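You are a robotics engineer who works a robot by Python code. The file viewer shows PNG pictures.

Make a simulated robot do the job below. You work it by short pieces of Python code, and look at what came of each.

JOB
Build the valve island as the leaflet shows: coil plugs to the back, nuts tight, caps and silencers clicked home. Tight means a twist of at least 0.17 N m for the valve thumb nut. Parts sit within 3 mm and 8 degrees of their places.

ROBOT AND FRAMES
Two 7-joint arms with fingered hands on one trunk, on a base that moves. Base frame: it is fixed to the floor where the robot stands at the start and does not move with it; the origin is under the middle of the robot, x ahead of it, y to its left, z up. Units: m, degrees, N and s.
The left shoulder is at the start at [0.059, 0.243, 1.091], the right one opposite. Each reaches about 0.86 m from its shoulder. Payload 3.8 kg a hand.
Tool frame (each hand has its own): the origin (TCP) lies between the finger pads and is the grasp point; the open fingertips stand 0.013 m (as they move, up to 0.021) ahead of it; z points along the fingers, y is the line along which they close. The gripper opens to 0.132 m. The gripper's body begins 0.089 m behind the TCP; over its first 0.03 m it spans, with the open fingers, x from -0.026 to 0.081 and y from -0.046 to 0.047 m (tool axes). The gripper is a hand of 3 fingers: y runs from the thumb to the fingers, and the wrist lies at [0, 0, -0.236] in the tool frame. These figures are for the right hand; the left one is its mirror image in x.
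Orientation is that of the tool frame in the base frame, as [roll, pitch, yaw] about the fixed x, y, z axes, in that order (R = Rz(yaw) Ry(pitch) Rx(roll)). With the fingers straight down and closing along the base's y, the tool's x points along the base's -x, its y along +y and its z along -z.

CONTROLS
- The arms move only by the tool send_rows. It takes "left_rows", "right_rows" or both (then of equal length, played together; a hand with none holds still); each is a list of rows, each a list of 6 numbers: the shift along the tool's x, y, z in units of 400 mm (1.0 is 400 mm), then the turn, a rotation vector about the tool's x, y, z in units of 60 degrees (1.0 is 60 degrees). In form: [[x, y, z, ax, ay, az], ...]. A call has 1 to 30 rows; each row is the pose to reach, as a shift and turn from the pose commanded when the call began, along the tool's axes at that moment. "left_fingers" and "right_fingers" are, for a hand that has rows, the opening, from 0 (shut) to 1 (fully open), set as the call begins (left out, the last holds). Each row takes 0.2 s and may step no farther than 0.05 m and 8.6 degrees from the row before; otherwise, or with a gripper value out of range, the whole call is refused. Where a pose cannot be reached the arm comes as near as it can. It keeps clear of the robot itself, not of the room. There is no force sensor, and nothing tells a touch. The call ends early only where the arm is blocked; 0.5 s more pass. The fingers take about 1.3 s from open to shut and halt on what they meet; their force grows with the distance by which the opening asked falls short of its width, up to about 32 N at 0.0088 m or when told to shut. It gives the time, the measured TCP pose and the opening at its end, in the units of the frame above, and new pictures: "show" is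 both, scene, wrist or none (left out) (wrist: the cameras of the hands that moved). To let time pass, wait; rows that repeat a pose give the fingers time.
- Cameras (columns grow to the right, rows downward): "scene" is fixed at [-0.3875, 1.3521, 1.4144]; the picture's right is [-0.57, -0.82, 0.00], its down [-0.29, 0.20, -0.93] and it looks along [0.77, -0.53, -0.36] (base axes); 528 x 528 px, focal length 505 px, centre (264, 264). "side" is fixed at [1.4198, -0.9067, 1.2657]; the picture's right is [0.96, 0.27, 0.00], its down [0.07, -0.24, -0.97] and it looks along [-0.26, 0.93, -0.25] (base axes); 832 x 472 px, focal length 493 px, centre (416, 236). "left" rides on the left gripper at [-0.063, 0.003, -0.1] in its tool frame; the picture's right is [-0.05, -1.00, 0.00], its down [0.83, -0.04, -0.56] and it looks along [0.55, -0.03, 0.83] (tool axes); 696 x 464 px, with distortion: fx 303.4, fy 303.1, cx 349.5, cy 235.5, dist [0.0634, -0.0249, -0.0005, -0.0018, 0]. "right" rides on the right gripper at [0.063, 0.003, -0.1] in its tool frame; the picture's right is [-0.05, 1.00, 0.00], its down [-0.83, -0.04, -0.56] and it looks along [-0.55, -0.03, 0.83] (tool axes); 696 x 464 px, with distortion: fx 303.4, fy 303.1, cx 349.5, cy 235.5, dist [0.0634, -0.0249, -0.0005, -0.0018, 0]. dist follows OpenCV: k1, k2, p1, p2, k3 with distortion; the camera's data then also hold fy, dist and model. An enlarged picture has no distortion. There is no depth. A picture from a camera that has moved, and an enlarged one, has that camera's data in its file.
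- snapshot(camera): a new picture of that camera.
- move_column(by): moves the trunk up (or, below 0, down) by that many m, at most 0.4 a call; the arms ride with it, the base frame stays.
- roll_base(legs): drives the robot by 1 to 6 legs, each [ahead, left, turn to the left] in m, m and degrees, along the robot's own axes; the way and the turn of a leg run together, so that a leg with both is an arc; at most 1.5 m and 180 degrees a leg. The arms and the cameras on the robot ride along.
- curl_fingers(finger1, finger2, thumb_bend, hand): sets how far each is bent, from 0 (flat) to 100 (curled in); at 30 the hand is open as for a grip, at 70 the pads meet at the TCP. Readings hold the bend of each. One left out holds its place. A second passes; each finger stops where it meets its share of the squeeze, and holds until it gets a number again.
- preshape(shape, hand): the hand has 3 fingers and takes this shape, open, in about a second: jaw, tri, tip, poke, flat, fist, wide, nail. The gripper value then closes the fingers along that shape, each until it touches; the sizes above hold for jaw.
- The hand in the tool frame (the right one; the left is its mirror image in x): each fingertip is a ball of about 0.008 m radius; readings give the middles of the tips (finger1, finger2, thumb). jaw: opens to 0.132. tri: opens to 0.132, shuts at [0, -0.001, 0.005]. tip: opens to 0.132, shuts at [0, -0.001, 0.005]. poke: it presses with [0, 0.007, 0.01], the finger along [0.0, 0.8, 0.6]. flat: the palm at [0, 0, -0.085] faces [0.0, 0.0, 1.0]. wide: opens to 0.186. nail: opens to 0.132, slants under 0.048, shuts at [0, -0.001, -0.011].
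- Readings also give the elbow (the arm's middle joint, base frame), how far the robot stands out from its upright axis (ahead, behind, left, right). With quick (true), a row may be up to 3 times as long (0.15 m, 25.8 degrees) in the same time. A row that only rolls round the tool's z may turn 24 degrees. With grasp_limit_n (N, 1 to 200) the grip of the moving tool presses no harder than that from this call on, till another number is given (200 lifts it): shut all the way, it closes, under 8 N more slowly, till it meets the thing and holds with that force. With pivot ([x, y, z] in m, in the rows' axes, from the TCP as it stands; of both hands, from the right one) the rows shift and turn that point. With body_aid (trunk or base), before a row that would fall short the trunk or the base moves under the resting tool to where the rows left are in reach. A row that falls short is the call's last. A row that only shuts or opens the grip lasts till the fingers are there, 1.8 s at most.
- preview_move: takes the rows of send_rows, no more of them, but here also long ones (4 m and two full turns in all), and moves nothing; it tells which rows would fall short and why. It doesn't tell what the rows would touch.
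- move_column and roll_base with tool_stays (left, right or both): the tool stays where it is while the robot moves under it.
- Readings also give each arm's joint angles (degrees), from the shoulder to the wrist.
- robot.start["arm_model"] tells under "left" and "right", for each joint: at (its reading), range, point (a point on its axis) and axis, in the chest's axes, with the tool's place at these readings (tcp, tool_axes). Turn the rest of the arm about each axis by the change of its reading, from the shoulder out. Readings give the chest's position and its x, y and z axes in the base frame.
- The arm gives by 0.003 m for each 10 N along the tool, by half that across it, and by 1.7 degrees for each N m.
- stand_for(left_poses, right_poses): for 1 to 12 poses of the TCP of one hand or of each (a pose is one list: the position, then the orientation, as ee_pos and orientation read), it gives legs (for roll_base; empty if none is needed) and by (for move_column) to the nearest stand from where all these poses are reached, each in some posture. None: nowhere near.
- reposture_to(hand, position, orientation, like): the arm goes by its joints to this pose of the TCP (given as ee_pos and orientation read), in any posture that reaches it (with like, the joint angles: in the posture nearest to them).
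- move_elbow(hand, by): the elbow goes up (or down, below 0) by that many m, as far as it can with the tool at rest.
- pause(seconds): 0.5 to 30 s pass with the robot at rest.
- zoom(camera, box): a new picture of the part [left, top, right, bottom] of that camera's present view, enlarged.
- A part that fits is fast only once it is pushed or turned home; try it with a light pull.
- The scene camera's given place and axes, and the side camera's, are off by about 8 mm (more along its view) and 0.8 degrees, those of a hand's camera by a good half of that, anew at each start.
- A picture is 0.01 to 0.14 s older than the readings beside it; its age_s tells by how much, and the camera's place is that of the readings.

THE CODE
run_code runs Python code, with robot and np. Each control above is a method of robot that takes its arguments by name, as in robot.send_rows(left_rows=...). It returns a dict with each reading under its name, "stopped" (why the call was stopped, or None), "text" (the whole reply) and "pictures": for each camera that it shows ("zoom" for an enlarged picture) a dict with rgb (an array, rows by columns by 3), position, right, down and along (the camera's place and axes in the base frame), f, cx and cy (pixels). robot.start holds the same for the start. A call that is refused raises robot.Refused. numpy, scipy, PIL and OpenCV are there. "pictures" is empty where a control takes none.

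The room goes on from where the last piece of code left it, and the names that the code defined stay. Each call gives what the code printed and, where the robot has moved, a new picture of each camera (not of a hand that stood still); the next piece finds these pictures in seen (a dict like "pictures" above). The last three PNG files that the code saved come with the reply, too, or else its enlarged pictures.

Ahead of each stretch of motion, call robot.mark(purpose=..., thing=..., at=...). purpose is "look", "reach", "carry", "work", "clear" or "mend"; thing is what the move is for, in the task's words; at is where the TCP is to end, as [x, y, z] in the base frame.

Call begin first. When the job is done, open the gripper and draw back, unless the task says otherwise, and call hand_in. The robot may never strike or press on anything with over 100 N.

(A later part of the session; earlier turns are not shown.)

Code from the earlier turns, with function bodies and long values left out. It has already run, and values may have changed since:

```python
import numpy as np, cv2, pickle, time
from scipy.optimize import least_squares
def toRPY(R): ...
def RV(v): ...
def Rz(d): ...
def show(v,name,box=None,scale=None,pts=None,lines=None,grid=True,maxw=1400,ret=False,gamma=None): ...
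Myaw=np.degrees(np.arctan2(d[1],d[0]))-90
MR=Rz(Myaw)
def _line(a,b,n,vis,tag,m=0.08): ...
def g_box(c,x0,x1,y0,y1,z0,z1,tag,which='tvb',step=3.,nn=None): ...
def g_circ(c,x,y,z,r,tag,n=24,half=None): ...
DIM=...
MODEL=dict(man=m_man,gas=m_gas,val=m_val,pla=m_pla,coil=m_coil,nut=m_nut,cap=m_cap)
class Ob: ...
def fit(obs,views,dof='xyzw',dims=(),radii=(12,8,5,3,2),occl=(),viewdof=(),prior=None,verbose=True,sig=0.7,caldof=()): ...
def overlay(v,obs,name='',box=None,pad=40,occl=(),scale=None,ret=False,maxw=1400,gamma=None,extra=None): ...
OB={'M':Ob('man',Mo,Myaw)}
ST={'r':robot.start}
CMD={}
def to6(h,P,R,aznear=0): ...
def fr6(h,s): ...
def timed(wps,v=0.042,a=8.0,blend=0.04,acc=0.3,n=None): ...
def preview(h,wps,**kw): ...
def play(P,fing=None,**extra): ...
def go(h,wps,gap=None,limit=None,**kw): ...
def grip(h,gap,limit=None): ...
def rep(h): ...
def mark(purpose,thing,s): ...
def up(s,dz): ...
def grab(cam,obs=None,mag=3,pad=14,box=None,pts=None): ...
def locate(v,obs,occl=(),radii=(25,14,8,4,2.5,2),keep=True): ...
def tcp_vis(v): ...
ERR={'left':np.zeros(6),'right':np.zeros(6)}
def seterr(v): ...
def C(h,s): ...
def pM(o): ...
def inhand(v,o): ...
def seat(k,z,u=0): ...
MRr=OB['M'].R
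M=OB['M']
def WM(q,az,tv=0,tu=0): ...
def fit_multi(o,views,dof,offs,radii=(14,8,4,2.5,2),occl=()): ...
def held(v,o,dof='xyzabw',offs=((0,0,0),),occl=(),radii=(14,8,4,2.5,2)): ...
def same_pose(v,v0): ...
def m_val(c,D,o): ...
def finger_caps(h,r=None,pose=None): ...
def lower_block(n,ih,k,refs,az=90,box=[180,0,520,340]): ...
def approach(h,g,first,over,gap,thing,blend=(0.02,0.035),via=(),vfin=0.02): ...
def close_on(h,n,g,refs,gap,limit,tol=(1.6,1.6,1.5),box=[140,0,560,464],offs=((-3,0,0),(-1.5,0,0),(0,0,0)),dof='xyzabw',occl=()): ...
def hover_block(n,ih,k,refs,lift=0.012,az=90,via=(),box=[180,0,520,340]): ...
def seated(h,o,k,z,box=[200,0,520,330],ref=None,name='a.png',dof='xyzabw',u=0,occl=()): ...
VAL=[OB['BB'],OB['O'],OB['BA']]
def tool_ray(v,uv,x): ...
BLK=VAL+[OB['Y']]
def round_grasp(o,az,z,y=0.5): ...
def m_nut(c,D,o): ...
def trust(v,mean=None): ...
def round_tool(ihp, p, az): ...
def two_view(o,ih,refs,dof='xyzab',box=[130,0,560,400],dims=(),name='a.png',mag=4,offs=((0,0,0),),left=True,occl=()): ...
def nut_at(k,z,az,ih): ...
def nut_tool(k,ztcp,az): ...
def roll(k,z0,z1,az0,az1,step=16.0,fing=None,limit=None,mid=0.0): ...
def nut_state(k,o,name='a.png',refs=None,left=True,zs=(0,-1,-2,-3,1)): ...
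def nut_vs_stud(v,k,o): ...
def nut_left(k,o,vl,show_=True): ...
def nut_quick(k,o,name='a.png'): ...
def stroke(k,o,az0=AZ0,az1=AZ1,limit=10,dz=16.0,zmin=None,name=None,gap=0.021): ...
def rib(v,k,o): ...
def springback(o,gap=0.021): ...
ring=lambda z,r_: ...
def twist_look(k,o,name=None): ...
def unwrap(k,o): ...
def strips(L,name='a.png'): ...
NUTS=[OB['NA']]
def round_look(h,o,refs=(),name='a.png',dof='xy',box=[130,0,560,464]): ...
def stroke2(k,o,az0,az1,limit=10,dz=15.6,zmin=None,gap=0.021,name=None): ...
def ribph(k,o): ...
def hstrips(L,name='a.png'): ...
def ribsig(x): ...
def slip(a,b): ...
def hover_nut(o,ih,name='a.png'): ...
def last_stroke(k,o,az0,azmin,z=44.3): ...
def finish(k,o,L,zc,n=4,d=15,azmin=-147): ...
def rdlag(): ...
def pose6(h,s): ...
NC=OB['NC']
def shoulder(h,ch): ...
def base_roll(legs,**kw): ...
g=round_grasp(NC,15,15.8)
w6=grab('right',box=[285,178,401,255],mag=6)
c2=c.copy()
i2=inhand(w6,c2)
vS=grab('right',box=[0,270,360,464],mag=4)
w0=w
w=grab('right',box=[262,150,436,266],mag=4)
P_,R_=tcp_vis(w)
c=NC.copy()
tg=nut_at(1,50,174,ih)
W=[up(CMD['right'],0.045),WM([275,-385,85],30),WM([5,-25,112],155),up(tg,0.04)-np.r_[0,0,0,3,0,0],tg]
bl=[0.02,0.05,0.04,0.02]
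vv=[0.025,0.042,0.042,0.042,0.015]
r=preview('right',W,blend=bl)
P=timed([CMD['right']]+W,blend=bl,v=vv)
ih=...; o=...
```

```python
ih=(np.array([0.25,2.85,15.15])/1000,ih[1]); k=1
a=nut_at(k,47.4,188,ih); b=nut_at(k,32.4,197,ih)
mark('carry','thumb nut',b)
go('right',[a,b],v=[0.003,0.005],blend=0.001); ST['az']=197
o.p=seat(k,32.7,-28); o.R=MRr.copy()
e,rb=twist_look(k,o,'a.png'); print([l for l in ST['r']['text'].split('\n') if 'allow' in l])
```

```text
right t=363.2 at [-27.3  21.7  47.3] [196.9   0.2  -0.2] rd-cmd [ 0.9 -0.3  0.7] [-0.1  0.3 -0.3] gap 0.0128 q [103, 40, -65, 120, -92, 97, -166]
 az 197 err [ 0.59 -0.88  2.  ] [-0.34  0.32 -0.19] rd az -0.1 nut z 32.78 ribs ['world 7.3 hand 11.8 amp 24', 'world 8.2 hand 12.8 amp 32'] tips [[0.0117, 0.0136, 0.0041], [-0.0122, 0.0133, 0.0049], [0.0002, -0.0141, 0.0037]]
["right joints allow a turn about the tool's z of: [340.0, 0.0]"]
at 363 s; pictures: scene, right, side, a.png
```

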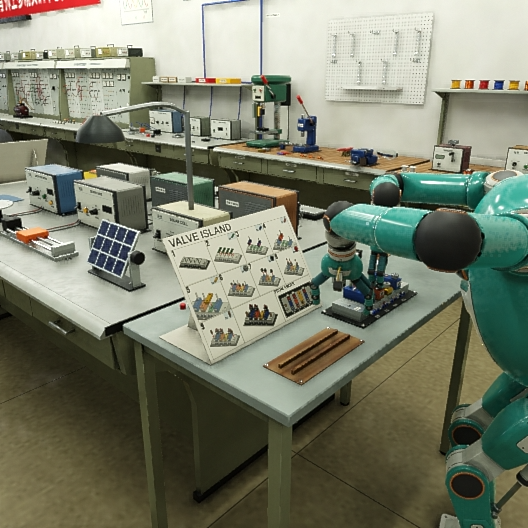

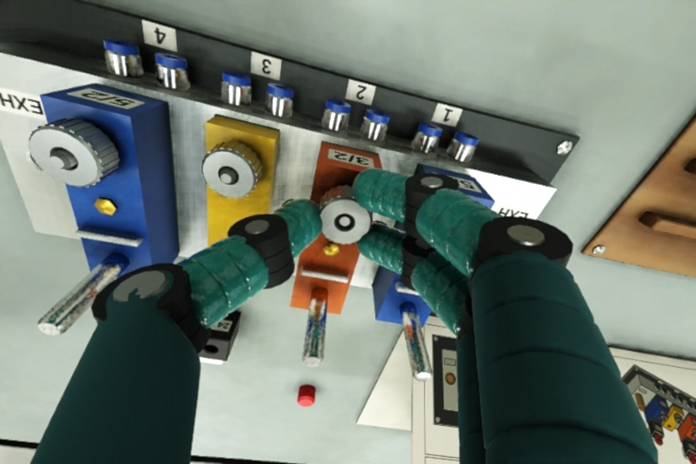

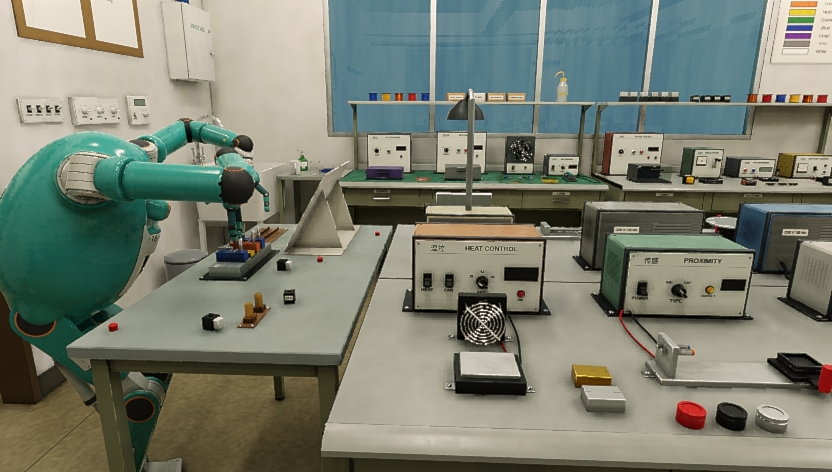

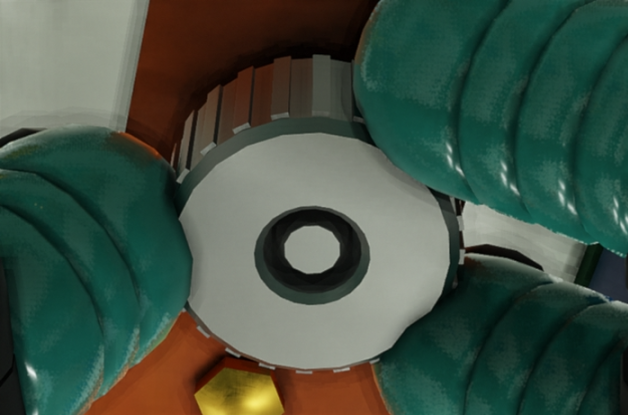

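```python
ERR['right']=np.r_[MR@np.array([0.6,-0.8,1.6])/1000,ERR['right'][3:]]
PIV=np.array([0.0002,0.0027,0])
zc=M.l(CMD['right'][:3]+ERR['right'][:3])[2]; print(zc)
mark('work','thumb nut',nut_tool(k,zc-1.2,-138))
roll(k,zc,zc-1.2,197,-138,step=20,limit=10); ST['az']=-138
o.p=seat(k,31.7,-28)
e,rb=twist_look(k,o,'a.png'); ERR['right'][:3]=0.5*ERR['right'][:3]+0.5*e[:3]
PIV=np.array([0.0005,0.0016,0])
if pM(o)[0][2]<32.1 and not ST['r'].get('stopped'):
    for i in range(3):
        r=stroke2(k,o,198.5,-138,gap=0.021,name='a.png')
        if r is None or ST['r'].get('stopped') or 'short' in ST['r']['text']: break
        ERR['right'][:3]=0.5*ERR['right'][:3]+0.5*r[0][:3]
```

```text
47.876941955501835
right t=367.5 at [-26.8  21.2  46. ] [-138.2   -0.2   -0.2] rd-cmd [-0.1 -1.6  0.6] [-0.2 -0.1 -0.3] gap 0.0115 q [101, 39, -64, 119, -92, 98, 169]
 az -138 err [ 0.32 -1.2   1.92] [ 0.23  0.13 -0.28] rd az -0.2 nut z 31.59 ribs ['world 5.7 hand 14.9 amp 74', 'world 5.1 hand 14.3 amp 21'] tips [[0.0116, 0.0134, 0.005], [-0.0116, 0.0141, 0.0058], [0.0002, -0.0141, 0.0037]]
right t=371.4 at [-27.6  22.5  45.6] [198.9   0.2  -0.1] rd-cmd [-0.1 -1.  -0.1] [ 0.4  0.3 -0.2] gap 0.0201 q [104, 40, -68, 119, -91, 95, -168]
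 az 198.5 err [ 0.48 -1.07  0.32] [ 0.36  0.31 -0.26] rd az 0.4 nut z 31.65 ribs ['world 11.6 hand 0.1 amp 36', 'world 12.3 hand 0.7 amp 38'] tips [[0.0116, 0.0184, 0.0056], [-0.0116, 0.018, 0.005], [-0.0001, -0.0204, 0.0034]]
right t=375.7 at [-26.   23.2  44.8] [-138.2   -0.2    0. ] rd-cmd [ 1.  -0.9 -0.7] [-0.2 -0.2 -0. ] gap 0.0111 q [102, 39, -65, 119, -92, 98, 169]
 az -138 err [ 0.61 -0.89  0.48] [ 0.01  0.12 -0.04] rd az -0.2 nut z 30.75 ribs ['world 9.8 hand 5.2 amp 75', 'world 9.3 hand 4.7 amp 29'] tips [[0.0122, 0.0142, 0.0067], [-0.0124, 0.0133, 0.0046], [-0.0001, -0.0147, 0.0035]]
right t=379.7 at [-26.9  21.8  45.5] [198.4   0.1  -0.2] rd-cmd [ 0.6 -1.6 -0.4] [-0.1  0.2 -0.2] gap 0.0198 q [104, 40, -68, 119, -91, 95, -168]
 az 198.5 err [ 0.1  -1.07  0.35] [-0.14  0.15 -0.24] rd az -0.1 nut z 30.77 ribs ['world 9.3 hand 13.5 amp 39', 'world 10.0 hand 14.2 amp 36'] tips [[0.0118, 0.0193, 0.0061], [-0.012, 0.0179, 0.0051], [-0.0009, -0.0196, 0.0042]]
right t=383.8 at [-25.3  22.5  43.9] [-138.2   -0.2    0.1] rd-cmd [ 1.7 -1.5 -1.3] [-0.2 -0.1  0. ] gap 0.0133 q [101, 39, -65, 119, -93, 98, 169]
 az -138 err [ 0.79 -1.32  0.25] [ 0.49 -0.05 -0.13] rd az -0.2 nut z 30.21 ribs ['world 2.9 hand 12.6 amp 67', 'world 3.5 hand 13.3 amp 39'] tips [[0.0118, 0.0136, 0.0045], [-0.012, 0.0133, 0.0046], [0.0003, -0.0153, 0.0045]]
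right t=387.7 at [-27.2  21.5  44.6] [198.7   0.2  -0.2] rd-cmd [ 0.4 -2.2 -1.1] [ 0.2  0.3 -0.3] gap 0.0211 q [104, 40, -68, 119, -91, 94, -168]
 az 198.5 err [ 0.84 -1.27  0.23] [-0.26  0.34 -0.24] rd az 0.2 nut z 30.04 ribs ['world 11.1 hand 15.0 amp 36', 'world 11.4 hand 0.2 amp 37'] tips [[0.0118, 0.0181, 0.0054], [-0.0117, 0.0186, 0.0047], [0.0001, -0.0187, 0.0045]]
right t=391.9 at [-26.9  23.4  43.8] [-138.3   -0.2   -0.2] rd-cmd [ 0.4 -0.8 -1.1] [-0.3 -0.1 -0.3] gap 0.0126 q [101, 39, -65, 119, -93, 98, 169]
 az -138 err [ 0.71 -1.7  -0.06] [ 0.17  0.06 -0.24] rd az -0.3 nut z 29.16 ribs ['world 3.6 hand 13.9 amp 68', 'world 4.5 hand 14.8 amp 52'] tips [[0.0123, 0.0139, 0.0058], [-0.0128, 0.0129, 0.0052], [0.0001, -0.015, 0.0043]]
at 392 s; pictures: scene, right, side, a.png
```

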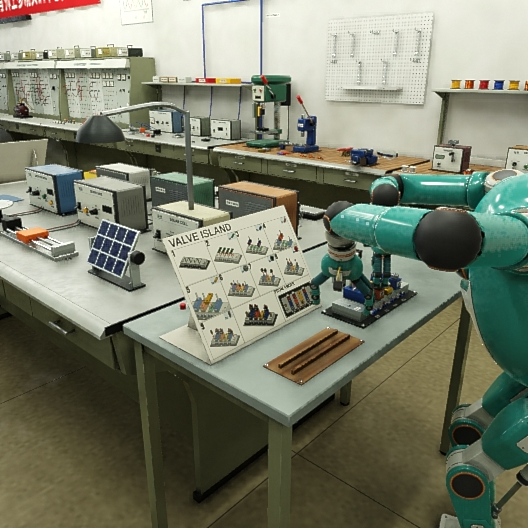

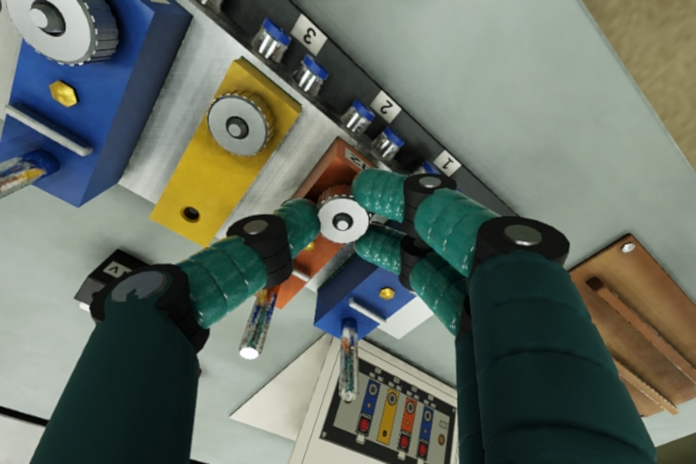

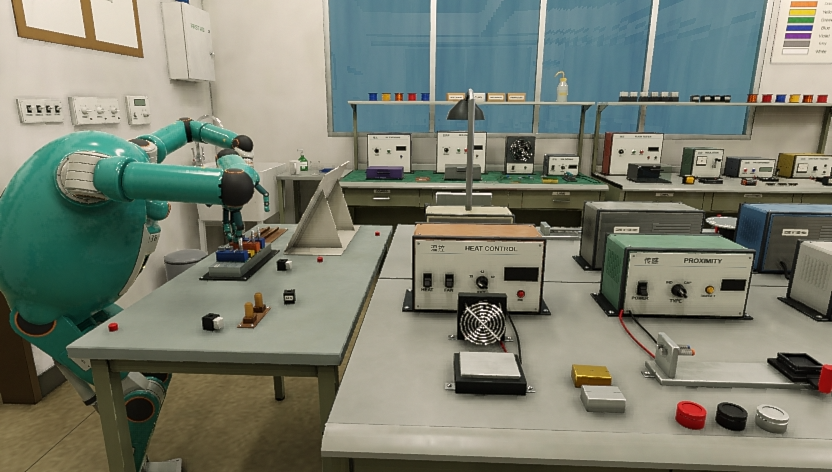

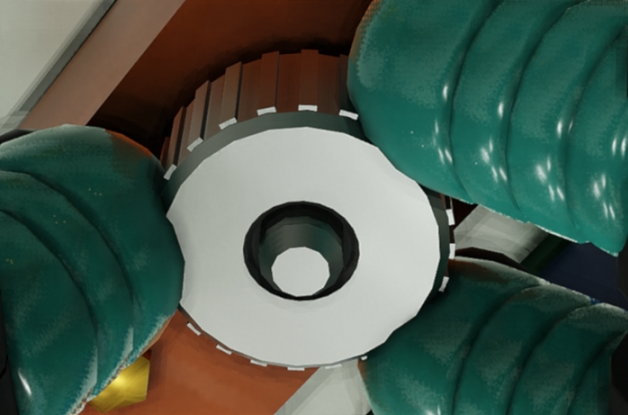

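```python
cur=M.l(CMD['right'][:3]+ERR['right'][:3])[2]
mark('work','thumb nut',nut_tool(k,43.9,-120))
roll(k,cur,44.5,ST['az'],198.5,step=22,fing=0.021,mid=0.5); ST['az']=198.5
e,rb=twist_look(k,o); ERR['right'][:3]=0.5*ERR['right'][:3]+0.5*e[:3]
roll(k,44.5,43.9,198.5,-92,step=20,fing=0,limit=32); ST['az']=-92
o.p=seat(k,28.5,-28); L=[ribph(k,o)]; print(rdlag())
for i in range(4):
    az1=max(ST['az']-12,-139.5)
    roll(k,43.9,43.9,ST['az'],az1,step=8); ST['az']=az1
    L.append(ribph(k,o)); s=slip(L[-2],L[-1]); ds=(s[0]+2)%15-2; print('  slip',s,'nut turned',round(L[-2]['a0']-L[-1]['a0']-ds,1),'rd lag',rdlag())
    if ds>6.5: break
hstrips(L)
```

```text
right t=395.9 at [-26.8  23.9  44.2] [198.6   0.1  -0.2] rd-cmd [ 1.  -0.1 -0.5] [ 0.1  0.2 -0.2] gap 0.0198 q [104, 40, -68, 119, -91, 95, -168]
 az 198.5 err [ 1.31 -0.81  0.69] [ 0.33  0.31 -0.34] rd az 0.1 nut z 29.09 ribs ['world 10.3 hand 14.4 amp 40', 'world 10.7 hand 14.7 amp 39'] tips [[0.0119, 0.0176, 0.0053], [-0.0123, 0.0183, 0.0054], [-0.0002, -0.0193, 0.0048]]
right t=400.3 at [-26.4  23.5  42.5] [-91.8   0.1  -0.2] rd-cmd [ 1.1 -2.  -1.3] [ 0.2  0.2 -0.3] gap 0.0121 q [102, 39, -66, 119, -92, 97, 122]
 az -91.67 err [ 1.55 -0.93 -0.18] [ 0.34  0.15 -0.21] nut z 28.38 tips [[0.0124, 0.0133, 0.0051], [-0.0125, 0.0105, 0.0039], [0.0002, -0.0145, 0.0025]]
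0.2
right t=401.6 at [-26.4  23.3  42.6] [-103.5   -0.2   -0.3] rd-cmd [ 1.  -1.8 -1.2] [ 0.5 -0.1 -0.4] gap 0.0121 q [102, 39, -65, 119, -93, 98, 134]
 az -103.26 err [ 1.35 -0.5  -0.06] [ 0.75 -0.21 -0.4 ] nut z 28.38 tips [[0.0124, 0.0133, 0.0051], [-0.0125, 0.0105, 0.0039], [0.0002, -0.0145, 0.0025]]
  slip (6.25, 0.9) nut turned 6.0 rd lag 0.5
right t=402.6 at [-26.9  23.8  42.6] [-115.3   -0.5    0. ] rd-cmd [ 0.5 -1.  -1.2] [ 0.7 -0.4 -0.1] gap 0.0118 q [102, 39, -65, 118, -92, 98, 146]
 az -114.9 err [ 1.03 -1.07  0.09] [ 1.11 -0.27 -0.32] nut z 28.51 tips [[0.0115, 0.0123, 0.0041], [-0.0125, 0.0105, 0.0039], [0.0002, -0.0145, 0.0025]]
  slip (6.5, 0.89) nut turned 5.2 rd lag 0.7
right t=403.8 at [-27.7  22.3  42.7] [-127.6    0.    -0.2] rd-cmd [-0.2 -2.1 -1.1] [ 0.4  0.1 -0.3] gap 0.0122 q [102, 39, -65, 119, -93, 98, 159]
 az -127.17 err [ 0.15 -1.7   0.05] [ 0.85 -0.21 -0.3 ] nut z 28.49 tips [[0.0126, 0.0099, 0.0036], [-0.0123, 0.0119, 0.0034], [0.0002, -0.0155, 0.0025]]
  slip (5.5, 0.93) nut turned 7.1 rd lag 0.4
right t=404.9 at [-29.5  21.1  42.8] [-139.2   -0.2   -0.3] rd-cmd [-1.9 -3.  -1. ] [ 0.3 -0.2 -0.4] gap 0.0123 q [101, 39, -65, 119, -93, 98, 170]
 az -138.93 err [-1.14 -2.78  0.01] [ 0.59  0.09 -0.31] nut z 28.45 tips [[0.012, 0.008, 0.0026], [-0.0119, 0.0129, 0.0054], [0.0, -0.0142, 0.003]]
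  slip (-3.5, 0.72) nut turned -0.3 rd lag 0.3
at 405 s; pictures: scene, side, a.png
```

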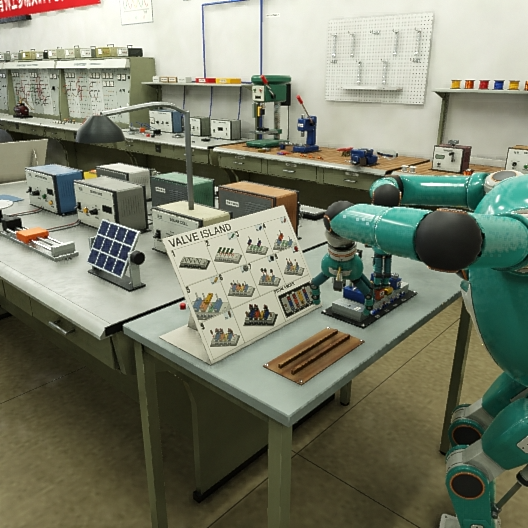

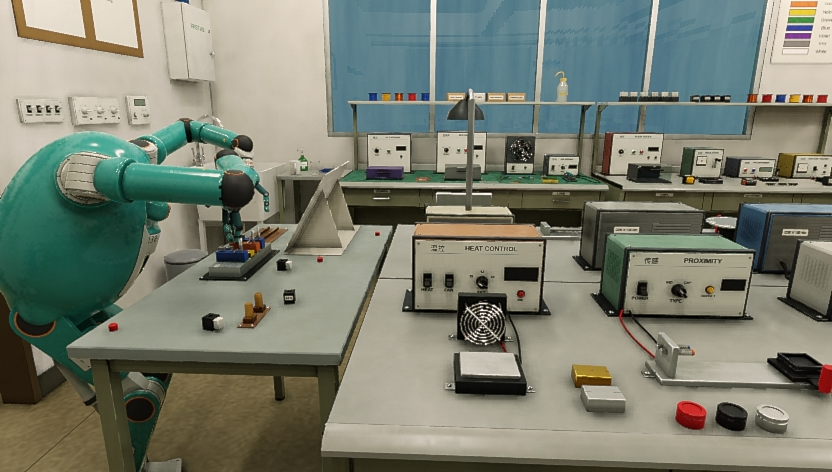

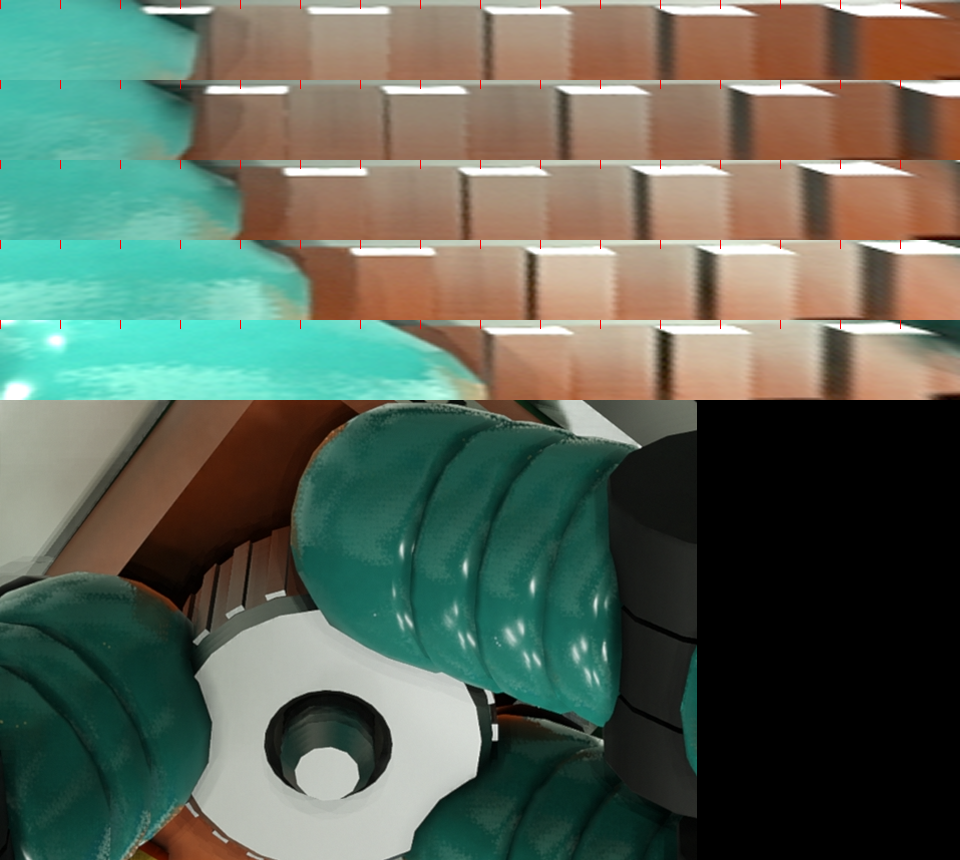

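```python
o.p=seat(1,28.5,-28); NUTS.append(o); VAL[1].o['nut']=True; M.o['nut']=(0,1,2,3)
ERR['right']=np.r_[MR@np.array([0.5,-0.9,0.5])/1000,0,0.1,-0.1]
c0=CMD['right'].copy(); t=up(c0,0.05)+np.r_[0,0,0,4,0,0]
mark('clear','thumb nut',t)
P=np.vstack([c0,c0,timed([c0,t],v=0.025)])
play({'right':P},{'right':0.027/0.132}); rep('right')
CC=OB['CC']
v=grab('right',box=[20,0,560,464],mag=3); trust(v); locate(v,[M]+BLK+NUTS,radii=(10,5,3,2),keep=False); seterr(v)
c=CC.copy(); fit([c],[v],'xyw',radii=(8,4,3,2)); print(pM(c),pM(CC))
for n in NUTS:
    c=n.copy(); f=fit([c],[v],'z',radii=(4,3,2),occl=BLK,verbose=False); print(pM(c)[0], f and f['n'])
def coil_grasp(o,z=23.5,x=6.5):
    return np.r_[o.w([x,0,z]),o.yaw-Myaw-90,0,0]
g=coil_grasp(CC); print(M.l(g[:3]),g[3])
W=[WM([95,-25,100],-104),up(C('right',g),0.05),C('right',g)]; bl=[0.04,0.025]; vv=[0.042,0.042,0.02]
preview('right',W,blend=bl)
P=timed([CMD['right']]+W,blend=bl,v=vv)
print(np.round(np.c_[[M.l(p[:3]) for p in P],P[:,3]],0)); overlay(v,[M]+BLK+NUTS+[CC],'a.png',maxw=1100)
```

```text
right t=408.4 at [-27.6  25.2  92.9] [-135.8   -0.    -0.2] rd-cmd [ 0.   1.1 -0.9] [-0.3  0.  -0.3] gap 0.0292 q [109, 41, -64, 118, -85, 98, 167]
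fit n 836 inl 0.88 med 0.47 {}
 view shift (M, mm) [ 0.34 -0.51 -0.65] rot [ 0.18 -0.09 -0.03] sd [0.07 0.07 0.04]
 tcp(vis) [-27.87  24.22  94.78] [-135.64    0.1    -0.37] err [-0.25  0.12  0.94] [-0.13  0.16 -0.44]
fit n 113 inl 0.94 med 0.25 {}
([137.33, -42.76, -34.47], [0.0, 0.0, -3.62]) ([137.06, -43.27, -34.47], [0.0, 0.0, -3.67])
[-28.0, 72.0, 28.73] 9
[-28.0, -24.0, 14.77] 91
[-28.0, -72.0, 28.68] 62
[-28.0, 24.0, 28.58] 92
[143.5469 -43.6816 -10.9728] -93.60428677482668
right 11 every row is in reach
right fingertips at the last pose, as now bent (base frame): [[0.65, 0.327, 0.819], [0.647, 0.351, 0.819], [0.692, 0.346, 0.82]]
[[ -24.   23.   94. -134.]
 [ -12.   18.   94. -131.]
 [   8.   10.   95. -126.]
 [  35.   -1.   97. -119.]
 [  63.  -12.   98. -112.]
 [  93.  -24.   91. -105.]
 [ 120.  -35.   68.  -99.]
 [ 136.  -41.   46.  -95.]
 [ 142.  -43.   27.  -94.]
 [ 144.  -44.    9.  -93.]
 [ 144.  -44.   -7.  -93.]
 [ 144.  -44.  -12.  -93.]]
at 408 s; pictures: scene, right, side, a.png
```

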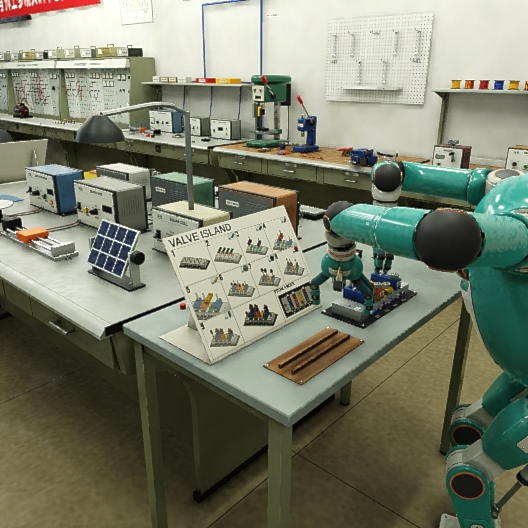

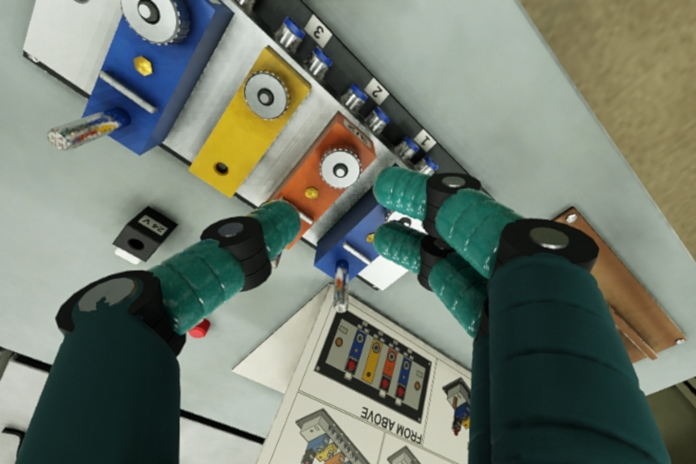

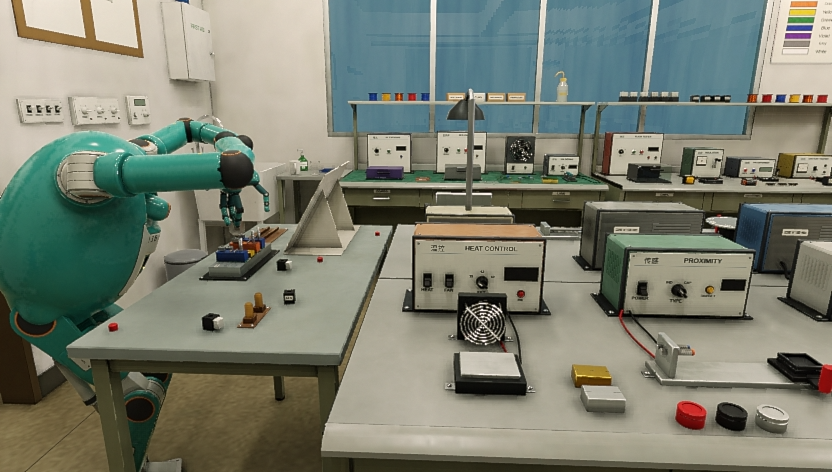

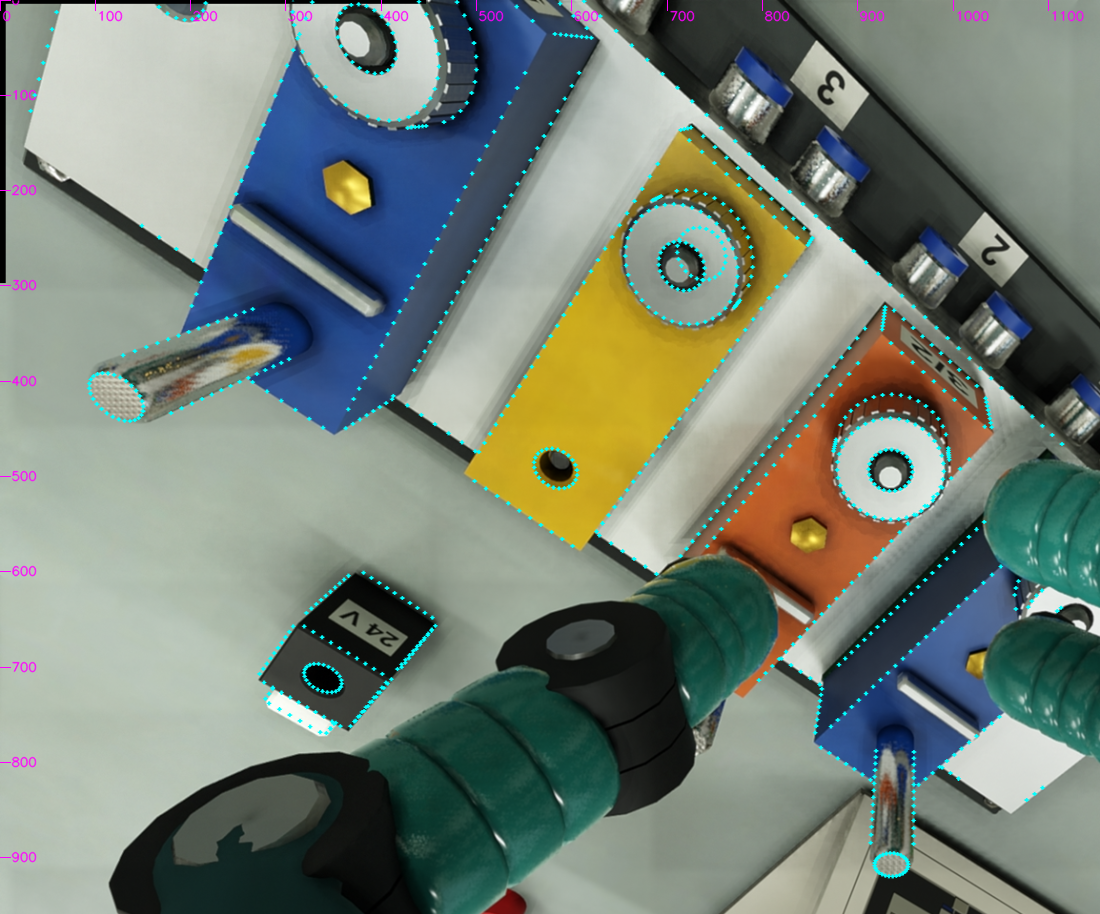

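```python
CC.p=M.w([137.25,-42.9,-34.3]); ERR['right']=np.r_[MR@np.array([0.1,-0.2,0.6])/1000,0,0.1,-0.1]
g=coil_grasp(CC)
W=[WM([95,-25,100],-104),up(C('right',g),0.05),C('right',g)]
mark('reach','coil',g)
go('right',W,gap=0.056,blend=bl,v=vv)
def part_look(h,o,g,refs=(),dof='xyw',name='a.png',box=[130,0,560,464],occl=()):
    v=grab(h,box=box,mag=3); trust(v)
    if len(refs): locate(v,list(refs)+[o],radii=(14,8,4,2.5,2),keep=False,occl=occl)
    c=o.copy(); fit_multi(c,[v],dof,[(0,0,0)],radii=(20,10,5,3,2))
    ih=inhand(v,c); s=to6(h,*tcp_vis(v),CMD[h][3]); P,R=tcp_vis(v)
    print(' part',pM(c),'in hand',np.round(ih[0]*1000,2),np.round(toRPY(ih[1]),2),'tcp in part',np.round(c.l(P),2),'err',np.round((s-CMD[h])[:3]@MR*1000,2),np.round((s-CMD[h])[3:],2)); print(' tips in part',[np.round(c.l(P+R@t),1).tolist() for t in v.tips])
    if name: overlay(v,[c],name,pad=200,maxw=900)
    return v,c,ih,s
v,c,ih,s=part_look('right',CC,g,[M]+BLK+[OB['KB']],dof='xyzw')
```

```text
right t=411.3 at [144.1 -42.9 -10.5] [-93.4  -0.    0.1] rd-cmd [0.4 0.2 0.6] [ 0.2  0.1 -0. ] gap 0.055 q [93, 54, -65, 100, -97, 90, 90]
fit n 115 inl 0.81 med 0.36 {}
 view shift (M, mm) [-0.85 -0.16 -2.92] rot [ 0.63 -0.87 -0.21] sd [0.2  0.12 0.12]
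fit n 68 inl 0.65 med 0.80
 part ([137.32, -42.37, -35.88], [0.0, 0.0, -5.87]) in hand [ 0.74  8.03 23.92] [179.42  -0.67 -87.86] tcp in part [ 7.71  0.79 24.02] err [ 1.44  0.75 -0.46] [-0.07  0.76 -0.7 ]
 tips in part [[-27.5, -12.4, 18.9], [-28.3, 11.2, 19.1], [44.6, 2.1, 20.2]]
at 411 s; pictures: scene, right, side, a.png
```

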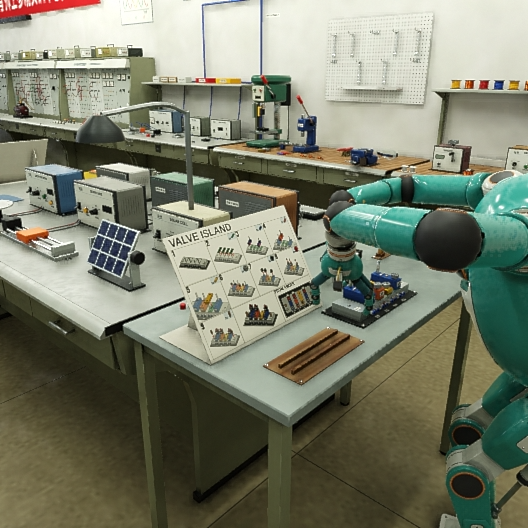

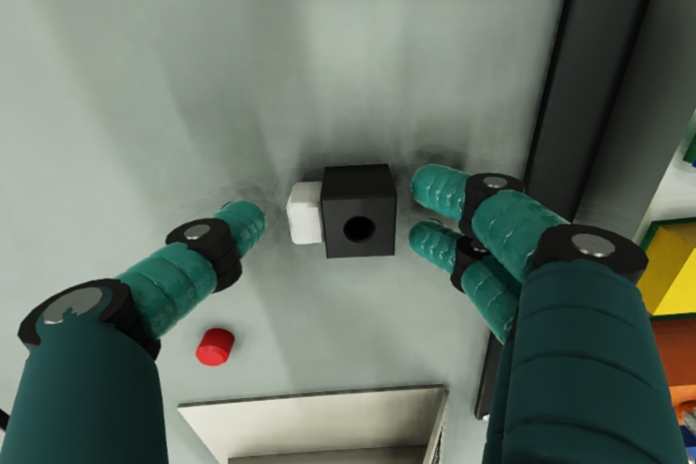

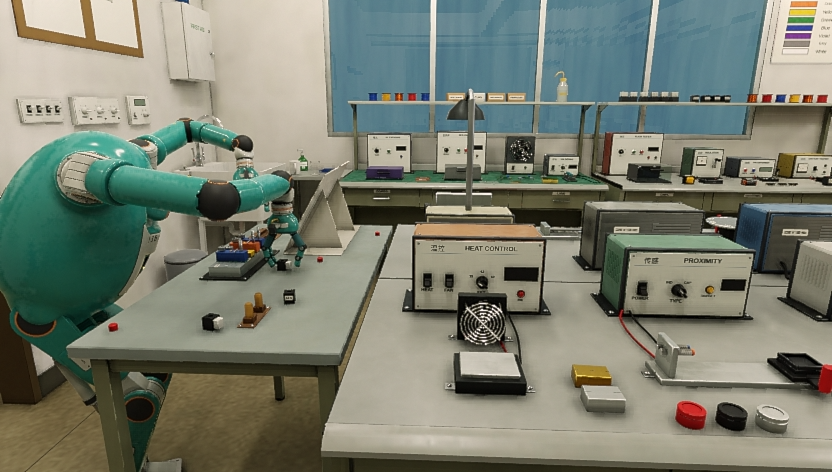

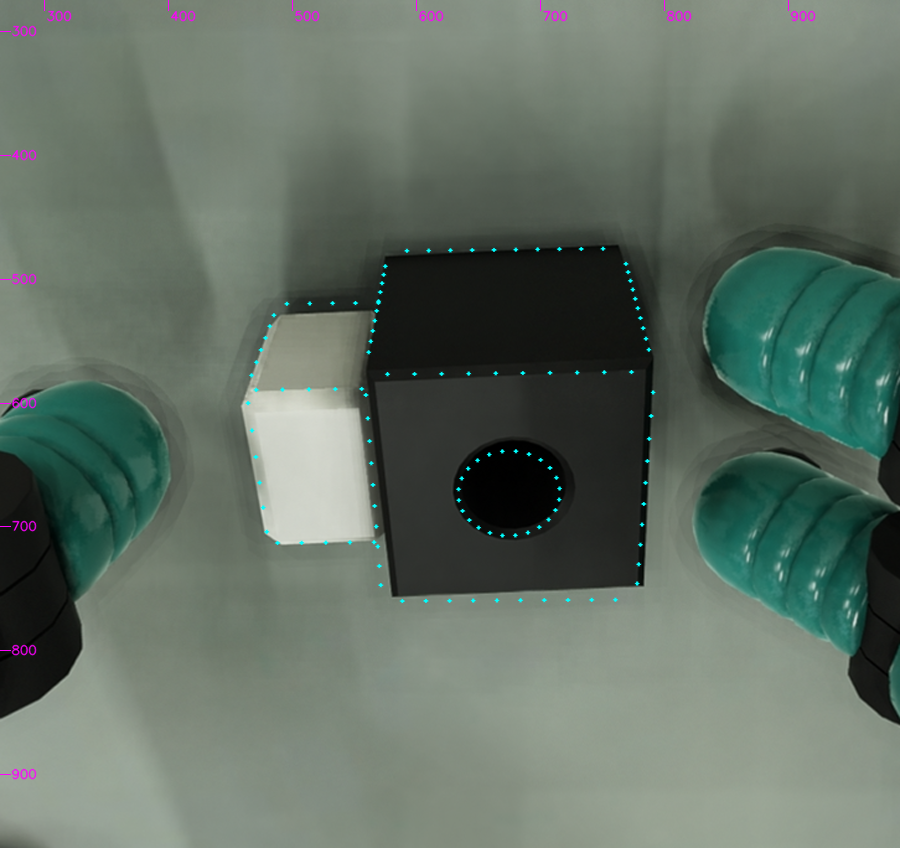

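```python
w=grab('right',box=[275,150,410,270],mag=6); trust(w); w0=w
print(show(w,'a.png',gamma=0.5,maxw=1100))
print(M.l(w.pose()[0]))
```

```text
(0, 0, 1.354679802955665)
[ 133.2772 -101.776    87.0688]
at 411 s; pictures: a.png
```

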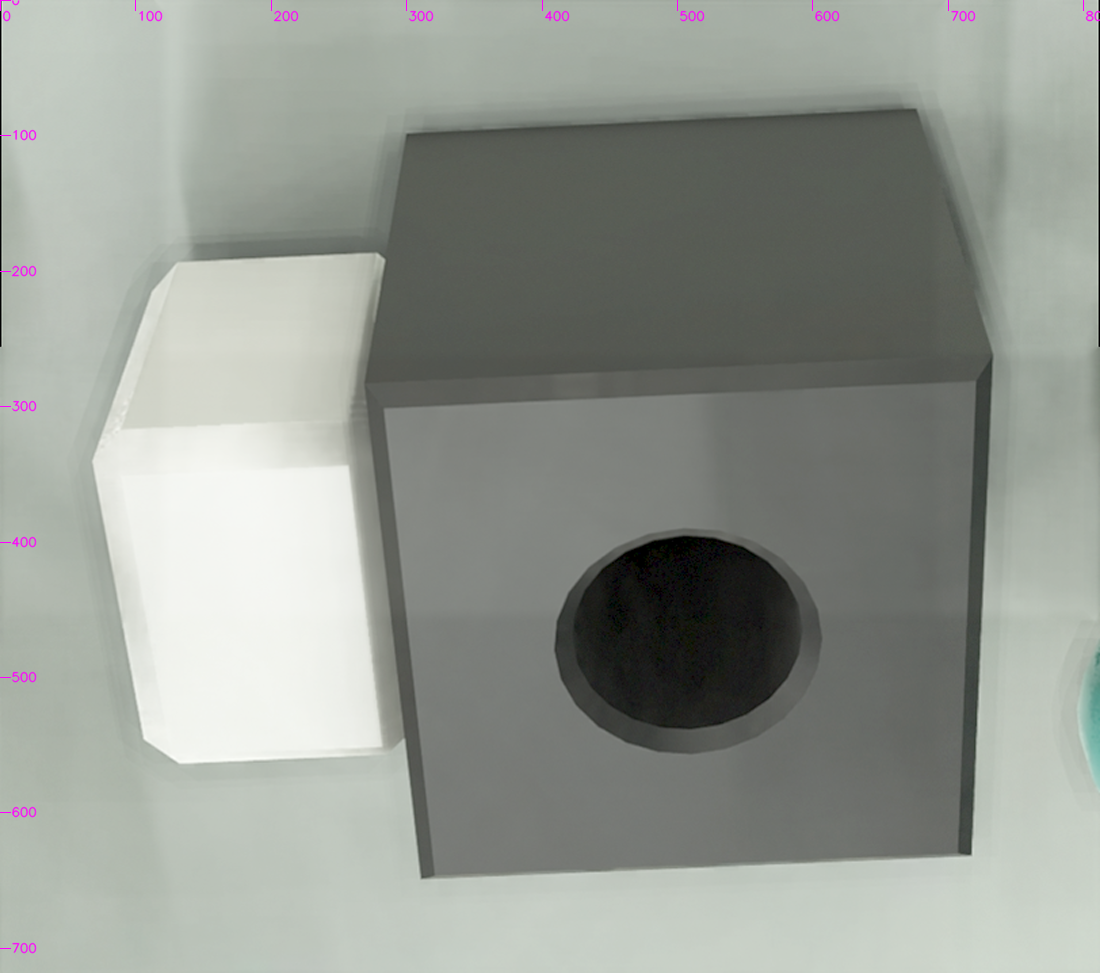

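```python
sc=1.354679802955665; U=lambda x,y:np.array([(x+0.5)/sc-0.5,(y+0.5)/sc-0.5])
def pts_model(H,ch,W=26,Lx=26,pw=18,pl=12,p0=5,p1=25,pc=1.5):
    a=Lx/2;b=W/2
    return [((a,-b,0),(406,134)),((-a,-b,0),(917,109)),((a,-b,H-ch),(365,383)),((-a,-b,H-ch),(993,355)),((a-ch,-b+ch,H),(384,408)),((-a+ch,-b+ch,H),(976,381)),
     ((a-ch,b-ch,H),(434,877)),((-a+ch,b-ch,H),(958,854)),((a,b,H-ch),(421,879)),((-a,b,H-ch),(972,855))]
def f(x):
    o_=Ob('coil',M.w([x[0],x[1],x[2]]),M.yaw+x[3]); return np.concatenate([w.proj(o_.w(p))-U(*uv) for p,uv in pts_model(x[4],x[5],x[6])])
s=least_squares(f,[137,-43,-34,-3.6,30,0.8,26]); print(s.x,np.round(s.fun,1))
o_=Ob('coil',M.w(s.x[:3]),M.yaw+s.x[3]); H=s.x[4]
for uv in [(555,640),(822,637),(688,528),(690,753)]: print('cs',np.round(o_.l(w.onz(U(*uv),o_.w([0,0,H])[2])),2))
for uv in [(573,632),(802,630),(688,535),(688,729)]: print('hole',np.round(o_.l(w.onz(U(*uv),o_.w([0,0,H-0.8])[2])),2))
def onplane(v,uv,o,ax,val):
    p,d=v.ray(uv); pl=o.l(p); dl=d@o.R; t=(val-pl[ax])/dl[ax]; return np.round(pl+t*dl,2)
for uv in [(177,263),(378,253),(121,430),(355,420)]: print('plug side y=-9',onplane(w,U(*uv),o_,1,-9),'y=-8',onplane(w,U(*uv),o_,1,-8))
for uv in [(122,475),(349,466),(179,764),(383,749)]: print('plug top z=25',onplane(w,U(*uv),o_,2,25),'z=24',onplane(w,U(*uv),o_,2,24))
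```

```text
[135.6822 -43.4631 -33.6255  -3.6923  29.1798   0.774   25.997 ] [ 0.4 -0.  -0.2  0.2 -0.4  0.5  0.2 -0.3 -0.3  0.   0.2 -0.2  0.6 -1.  -0.  -0.2 -0.2  0.2 -0.1  0.9]
cs [ 5.83 -0.52 29.18]
cs [-5.89 -0.07 29.18]
cs [-0.18 -5.87 29.18]
cs [ 0.08  5.84 29.18]
hole [ 5.05 -0.39 28.38]
hole [-5.07  0.03 28.38]
hole [-0.18 -5.07 28.38]
hole [ 0.12  5.07 28.38]
plug side y=-9 [24.56 -9.    5.71] y=-8 [25.03 -8.    3.38]
plug side y=-9 [14.46 -9.    5.66] y=-8 [14.72 -8.    3.32]
plug side y=-9 [24.52 -9.   23.74] y=-8 [24.99 -8.   21.78]
plug side y=-9 [14.18 -9.   23.81] y=-8 [14.44 -8.   21.85]
plug top z=25 [24.52 -7.44 25.  ] z=24 [24.76 -6.9  24.  ]
plug top z=25 [14.52 -7.37 25.  ] z=24 [14.65 -6.84 24.  ]
plug top z=25 [24.25  8.14 25.  ] z=24 [24.49  8.84 24.  ]
plug top z=25 [14.51  7.78 25.  ] z=24 [14.65  8.47 24.  ]
at 411 s; pictures: none, as the robot has not moved
```

```python
for H in (29,29.5,30):
    def f(x):
        o_=Ob('coil',M.w([x[0],x[1],x[2]]),R=RV(MRr@np.radians([x[4],x[5],0]))@Rz(M.yaw+x[3])); return np.concatenate([w.proj(o_.w(p))-U(*uv) for p,uv in pts_model(H,0.8)])
    s=least_squares(f,[137,-43,-34,-3.6,0,0]); print(H,np.round(s.x,2),np.sqrt(np.mean(s.fun**2)))
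DIM.update(cH=29.5,cch=0.8,chr=5.07,cpL=13,cp0=4.25,cp1=25.25)
def m_coil(c,D,o):
    a=13;H=D['cH'];ch=D['cch']; out=[]
    fx0=c[0]<-a;fx1=c[0]>a;fy0=c[1]<-a;fy1=c[1]>a
    out+=g_box(c,-a,a,-a,a,0,H-ch,'c','vb',nn=(10,10,10))
    if c[2]>H:
        out+=g_box(c,-a+ch,a-ch,-a+ch,a-ch,0,H,'ct','t',nn=(10,10,10))
        for p,q,n in(((-a,-a),(a,-a),(0,-1)),((-a,a),(a,a),(0,1)),((-a,-a),(-a,a),(-1,0)),((a,-a),(a,a),(1,0))):
            d=(c[0]-p[0])*n[0]+(c[1]-p[1])*n[1]; t=d/(c[2]-H)
            out.append(_line((*p,H-ch),(*q,H-ch),10,-0.45<t<0.05,'cs'))
        if not o.get('cap'):
            out+=g_circ(c,0,0,H,D['chr']+ch,'ch2')
            if not o.get('on'): out+=g_circ(c,0,0,H-ch,D['chr'],'ch')
    x1=13+D['cpL'];pc=1.5
    for s_ in(1,-1):
        if s_*c[1]>9: out.append(_line((14.5,9*s_,D['cp0']+pc),(x1-pc,9*s_,D['cp0']+pc),5,c[2]>D['cp0']+abs(c[1]),'cp'))
    return out
MODEL['coil']=m_coil
c=Ob('coil',M.w([135.7,-43.4,-33.8]),M.yaw-3.7); f_=fit([c],[w],'xyzw',radii=(8,4,3,2)); print(pM(c),np.round(inhand(w,c)[0]*1000,2))
overlay(w,[c],'a.png',box=[0,0,9999,9999],scale=1.1,gamma=0.6)
P,R=tcp_vis(w); print([np.round(c.l(P+R@t),1).tolist() for t in w.tips])
```

```text
29 [135.69 -43.57 -33.33  -3.71  -0.08  -0.03] 0.4545212110929254
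29.5 [135.7  -43.36 -33.93  -3.7    0.19  -0.04] 0.5459591638525922
30 [135.7  -43.16 -34.53  -3.7    0.45  -0.04] 0.8962875994854445
fit n 115 inl 0.90 med 0.36 {}
([135.71, -43.47, -33.9], [0.0, 0.0, -3.64]) [ 0.68  8.11 23.92]
[[-27.5, -11.3, 19.4], [-27.6, 12.3, 19.4], [45.0, 0.7, 19.5]]
at 411 s; pictures: a.png
```

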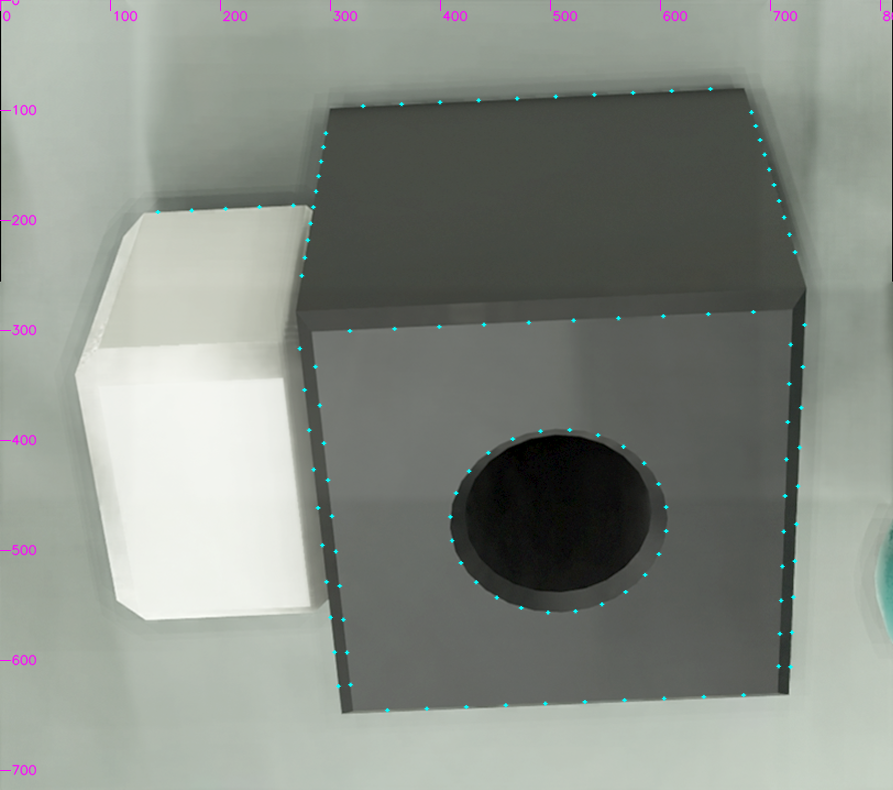

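```python
DIM['cH']=29.2; CC.p=c.p.copy(); CC.R=c.R.copy()
grip('right',0,limit=10)
w=grab('right',box=[265,140,425,280],mag=5); same_pose(w,w0); o=CC
ih=held(w,o,'xyzabw',offs=((0,0,0),(1.5,0,0),(3,0,0),(-1.5,0,0)),radii=(10,6,3,2)); overlay(w,[o],'a.png',box=[0,0,9999,9999],scale=1.1,gamma=0.6)
```

```text
right t=412.7 at [144.2 -43.1 -10.4] [-93.4  -0.    0.1] rd-cmd [ 0.5 -0.1  0.7] [ 0.2  0.1 -0. ] gap 0.0347 q [93, 54, -65, 100, -97, 90, 90]
fit n 109 inl 0.91 med 0.27
 part ([136.53, -43.18, -33.28], [0.03, -0.64, -3.57]) in hand [ 0.34  7.3  23.3 ] [-179.89    0.74  -89.94]
 tips in part [[-17.8, -11.4, 17.5], [-17.9, 12.1, 18.9], [31.6, 0.5, 19.8]]
at 413 s; pictures: scene, right, side, a.png
```

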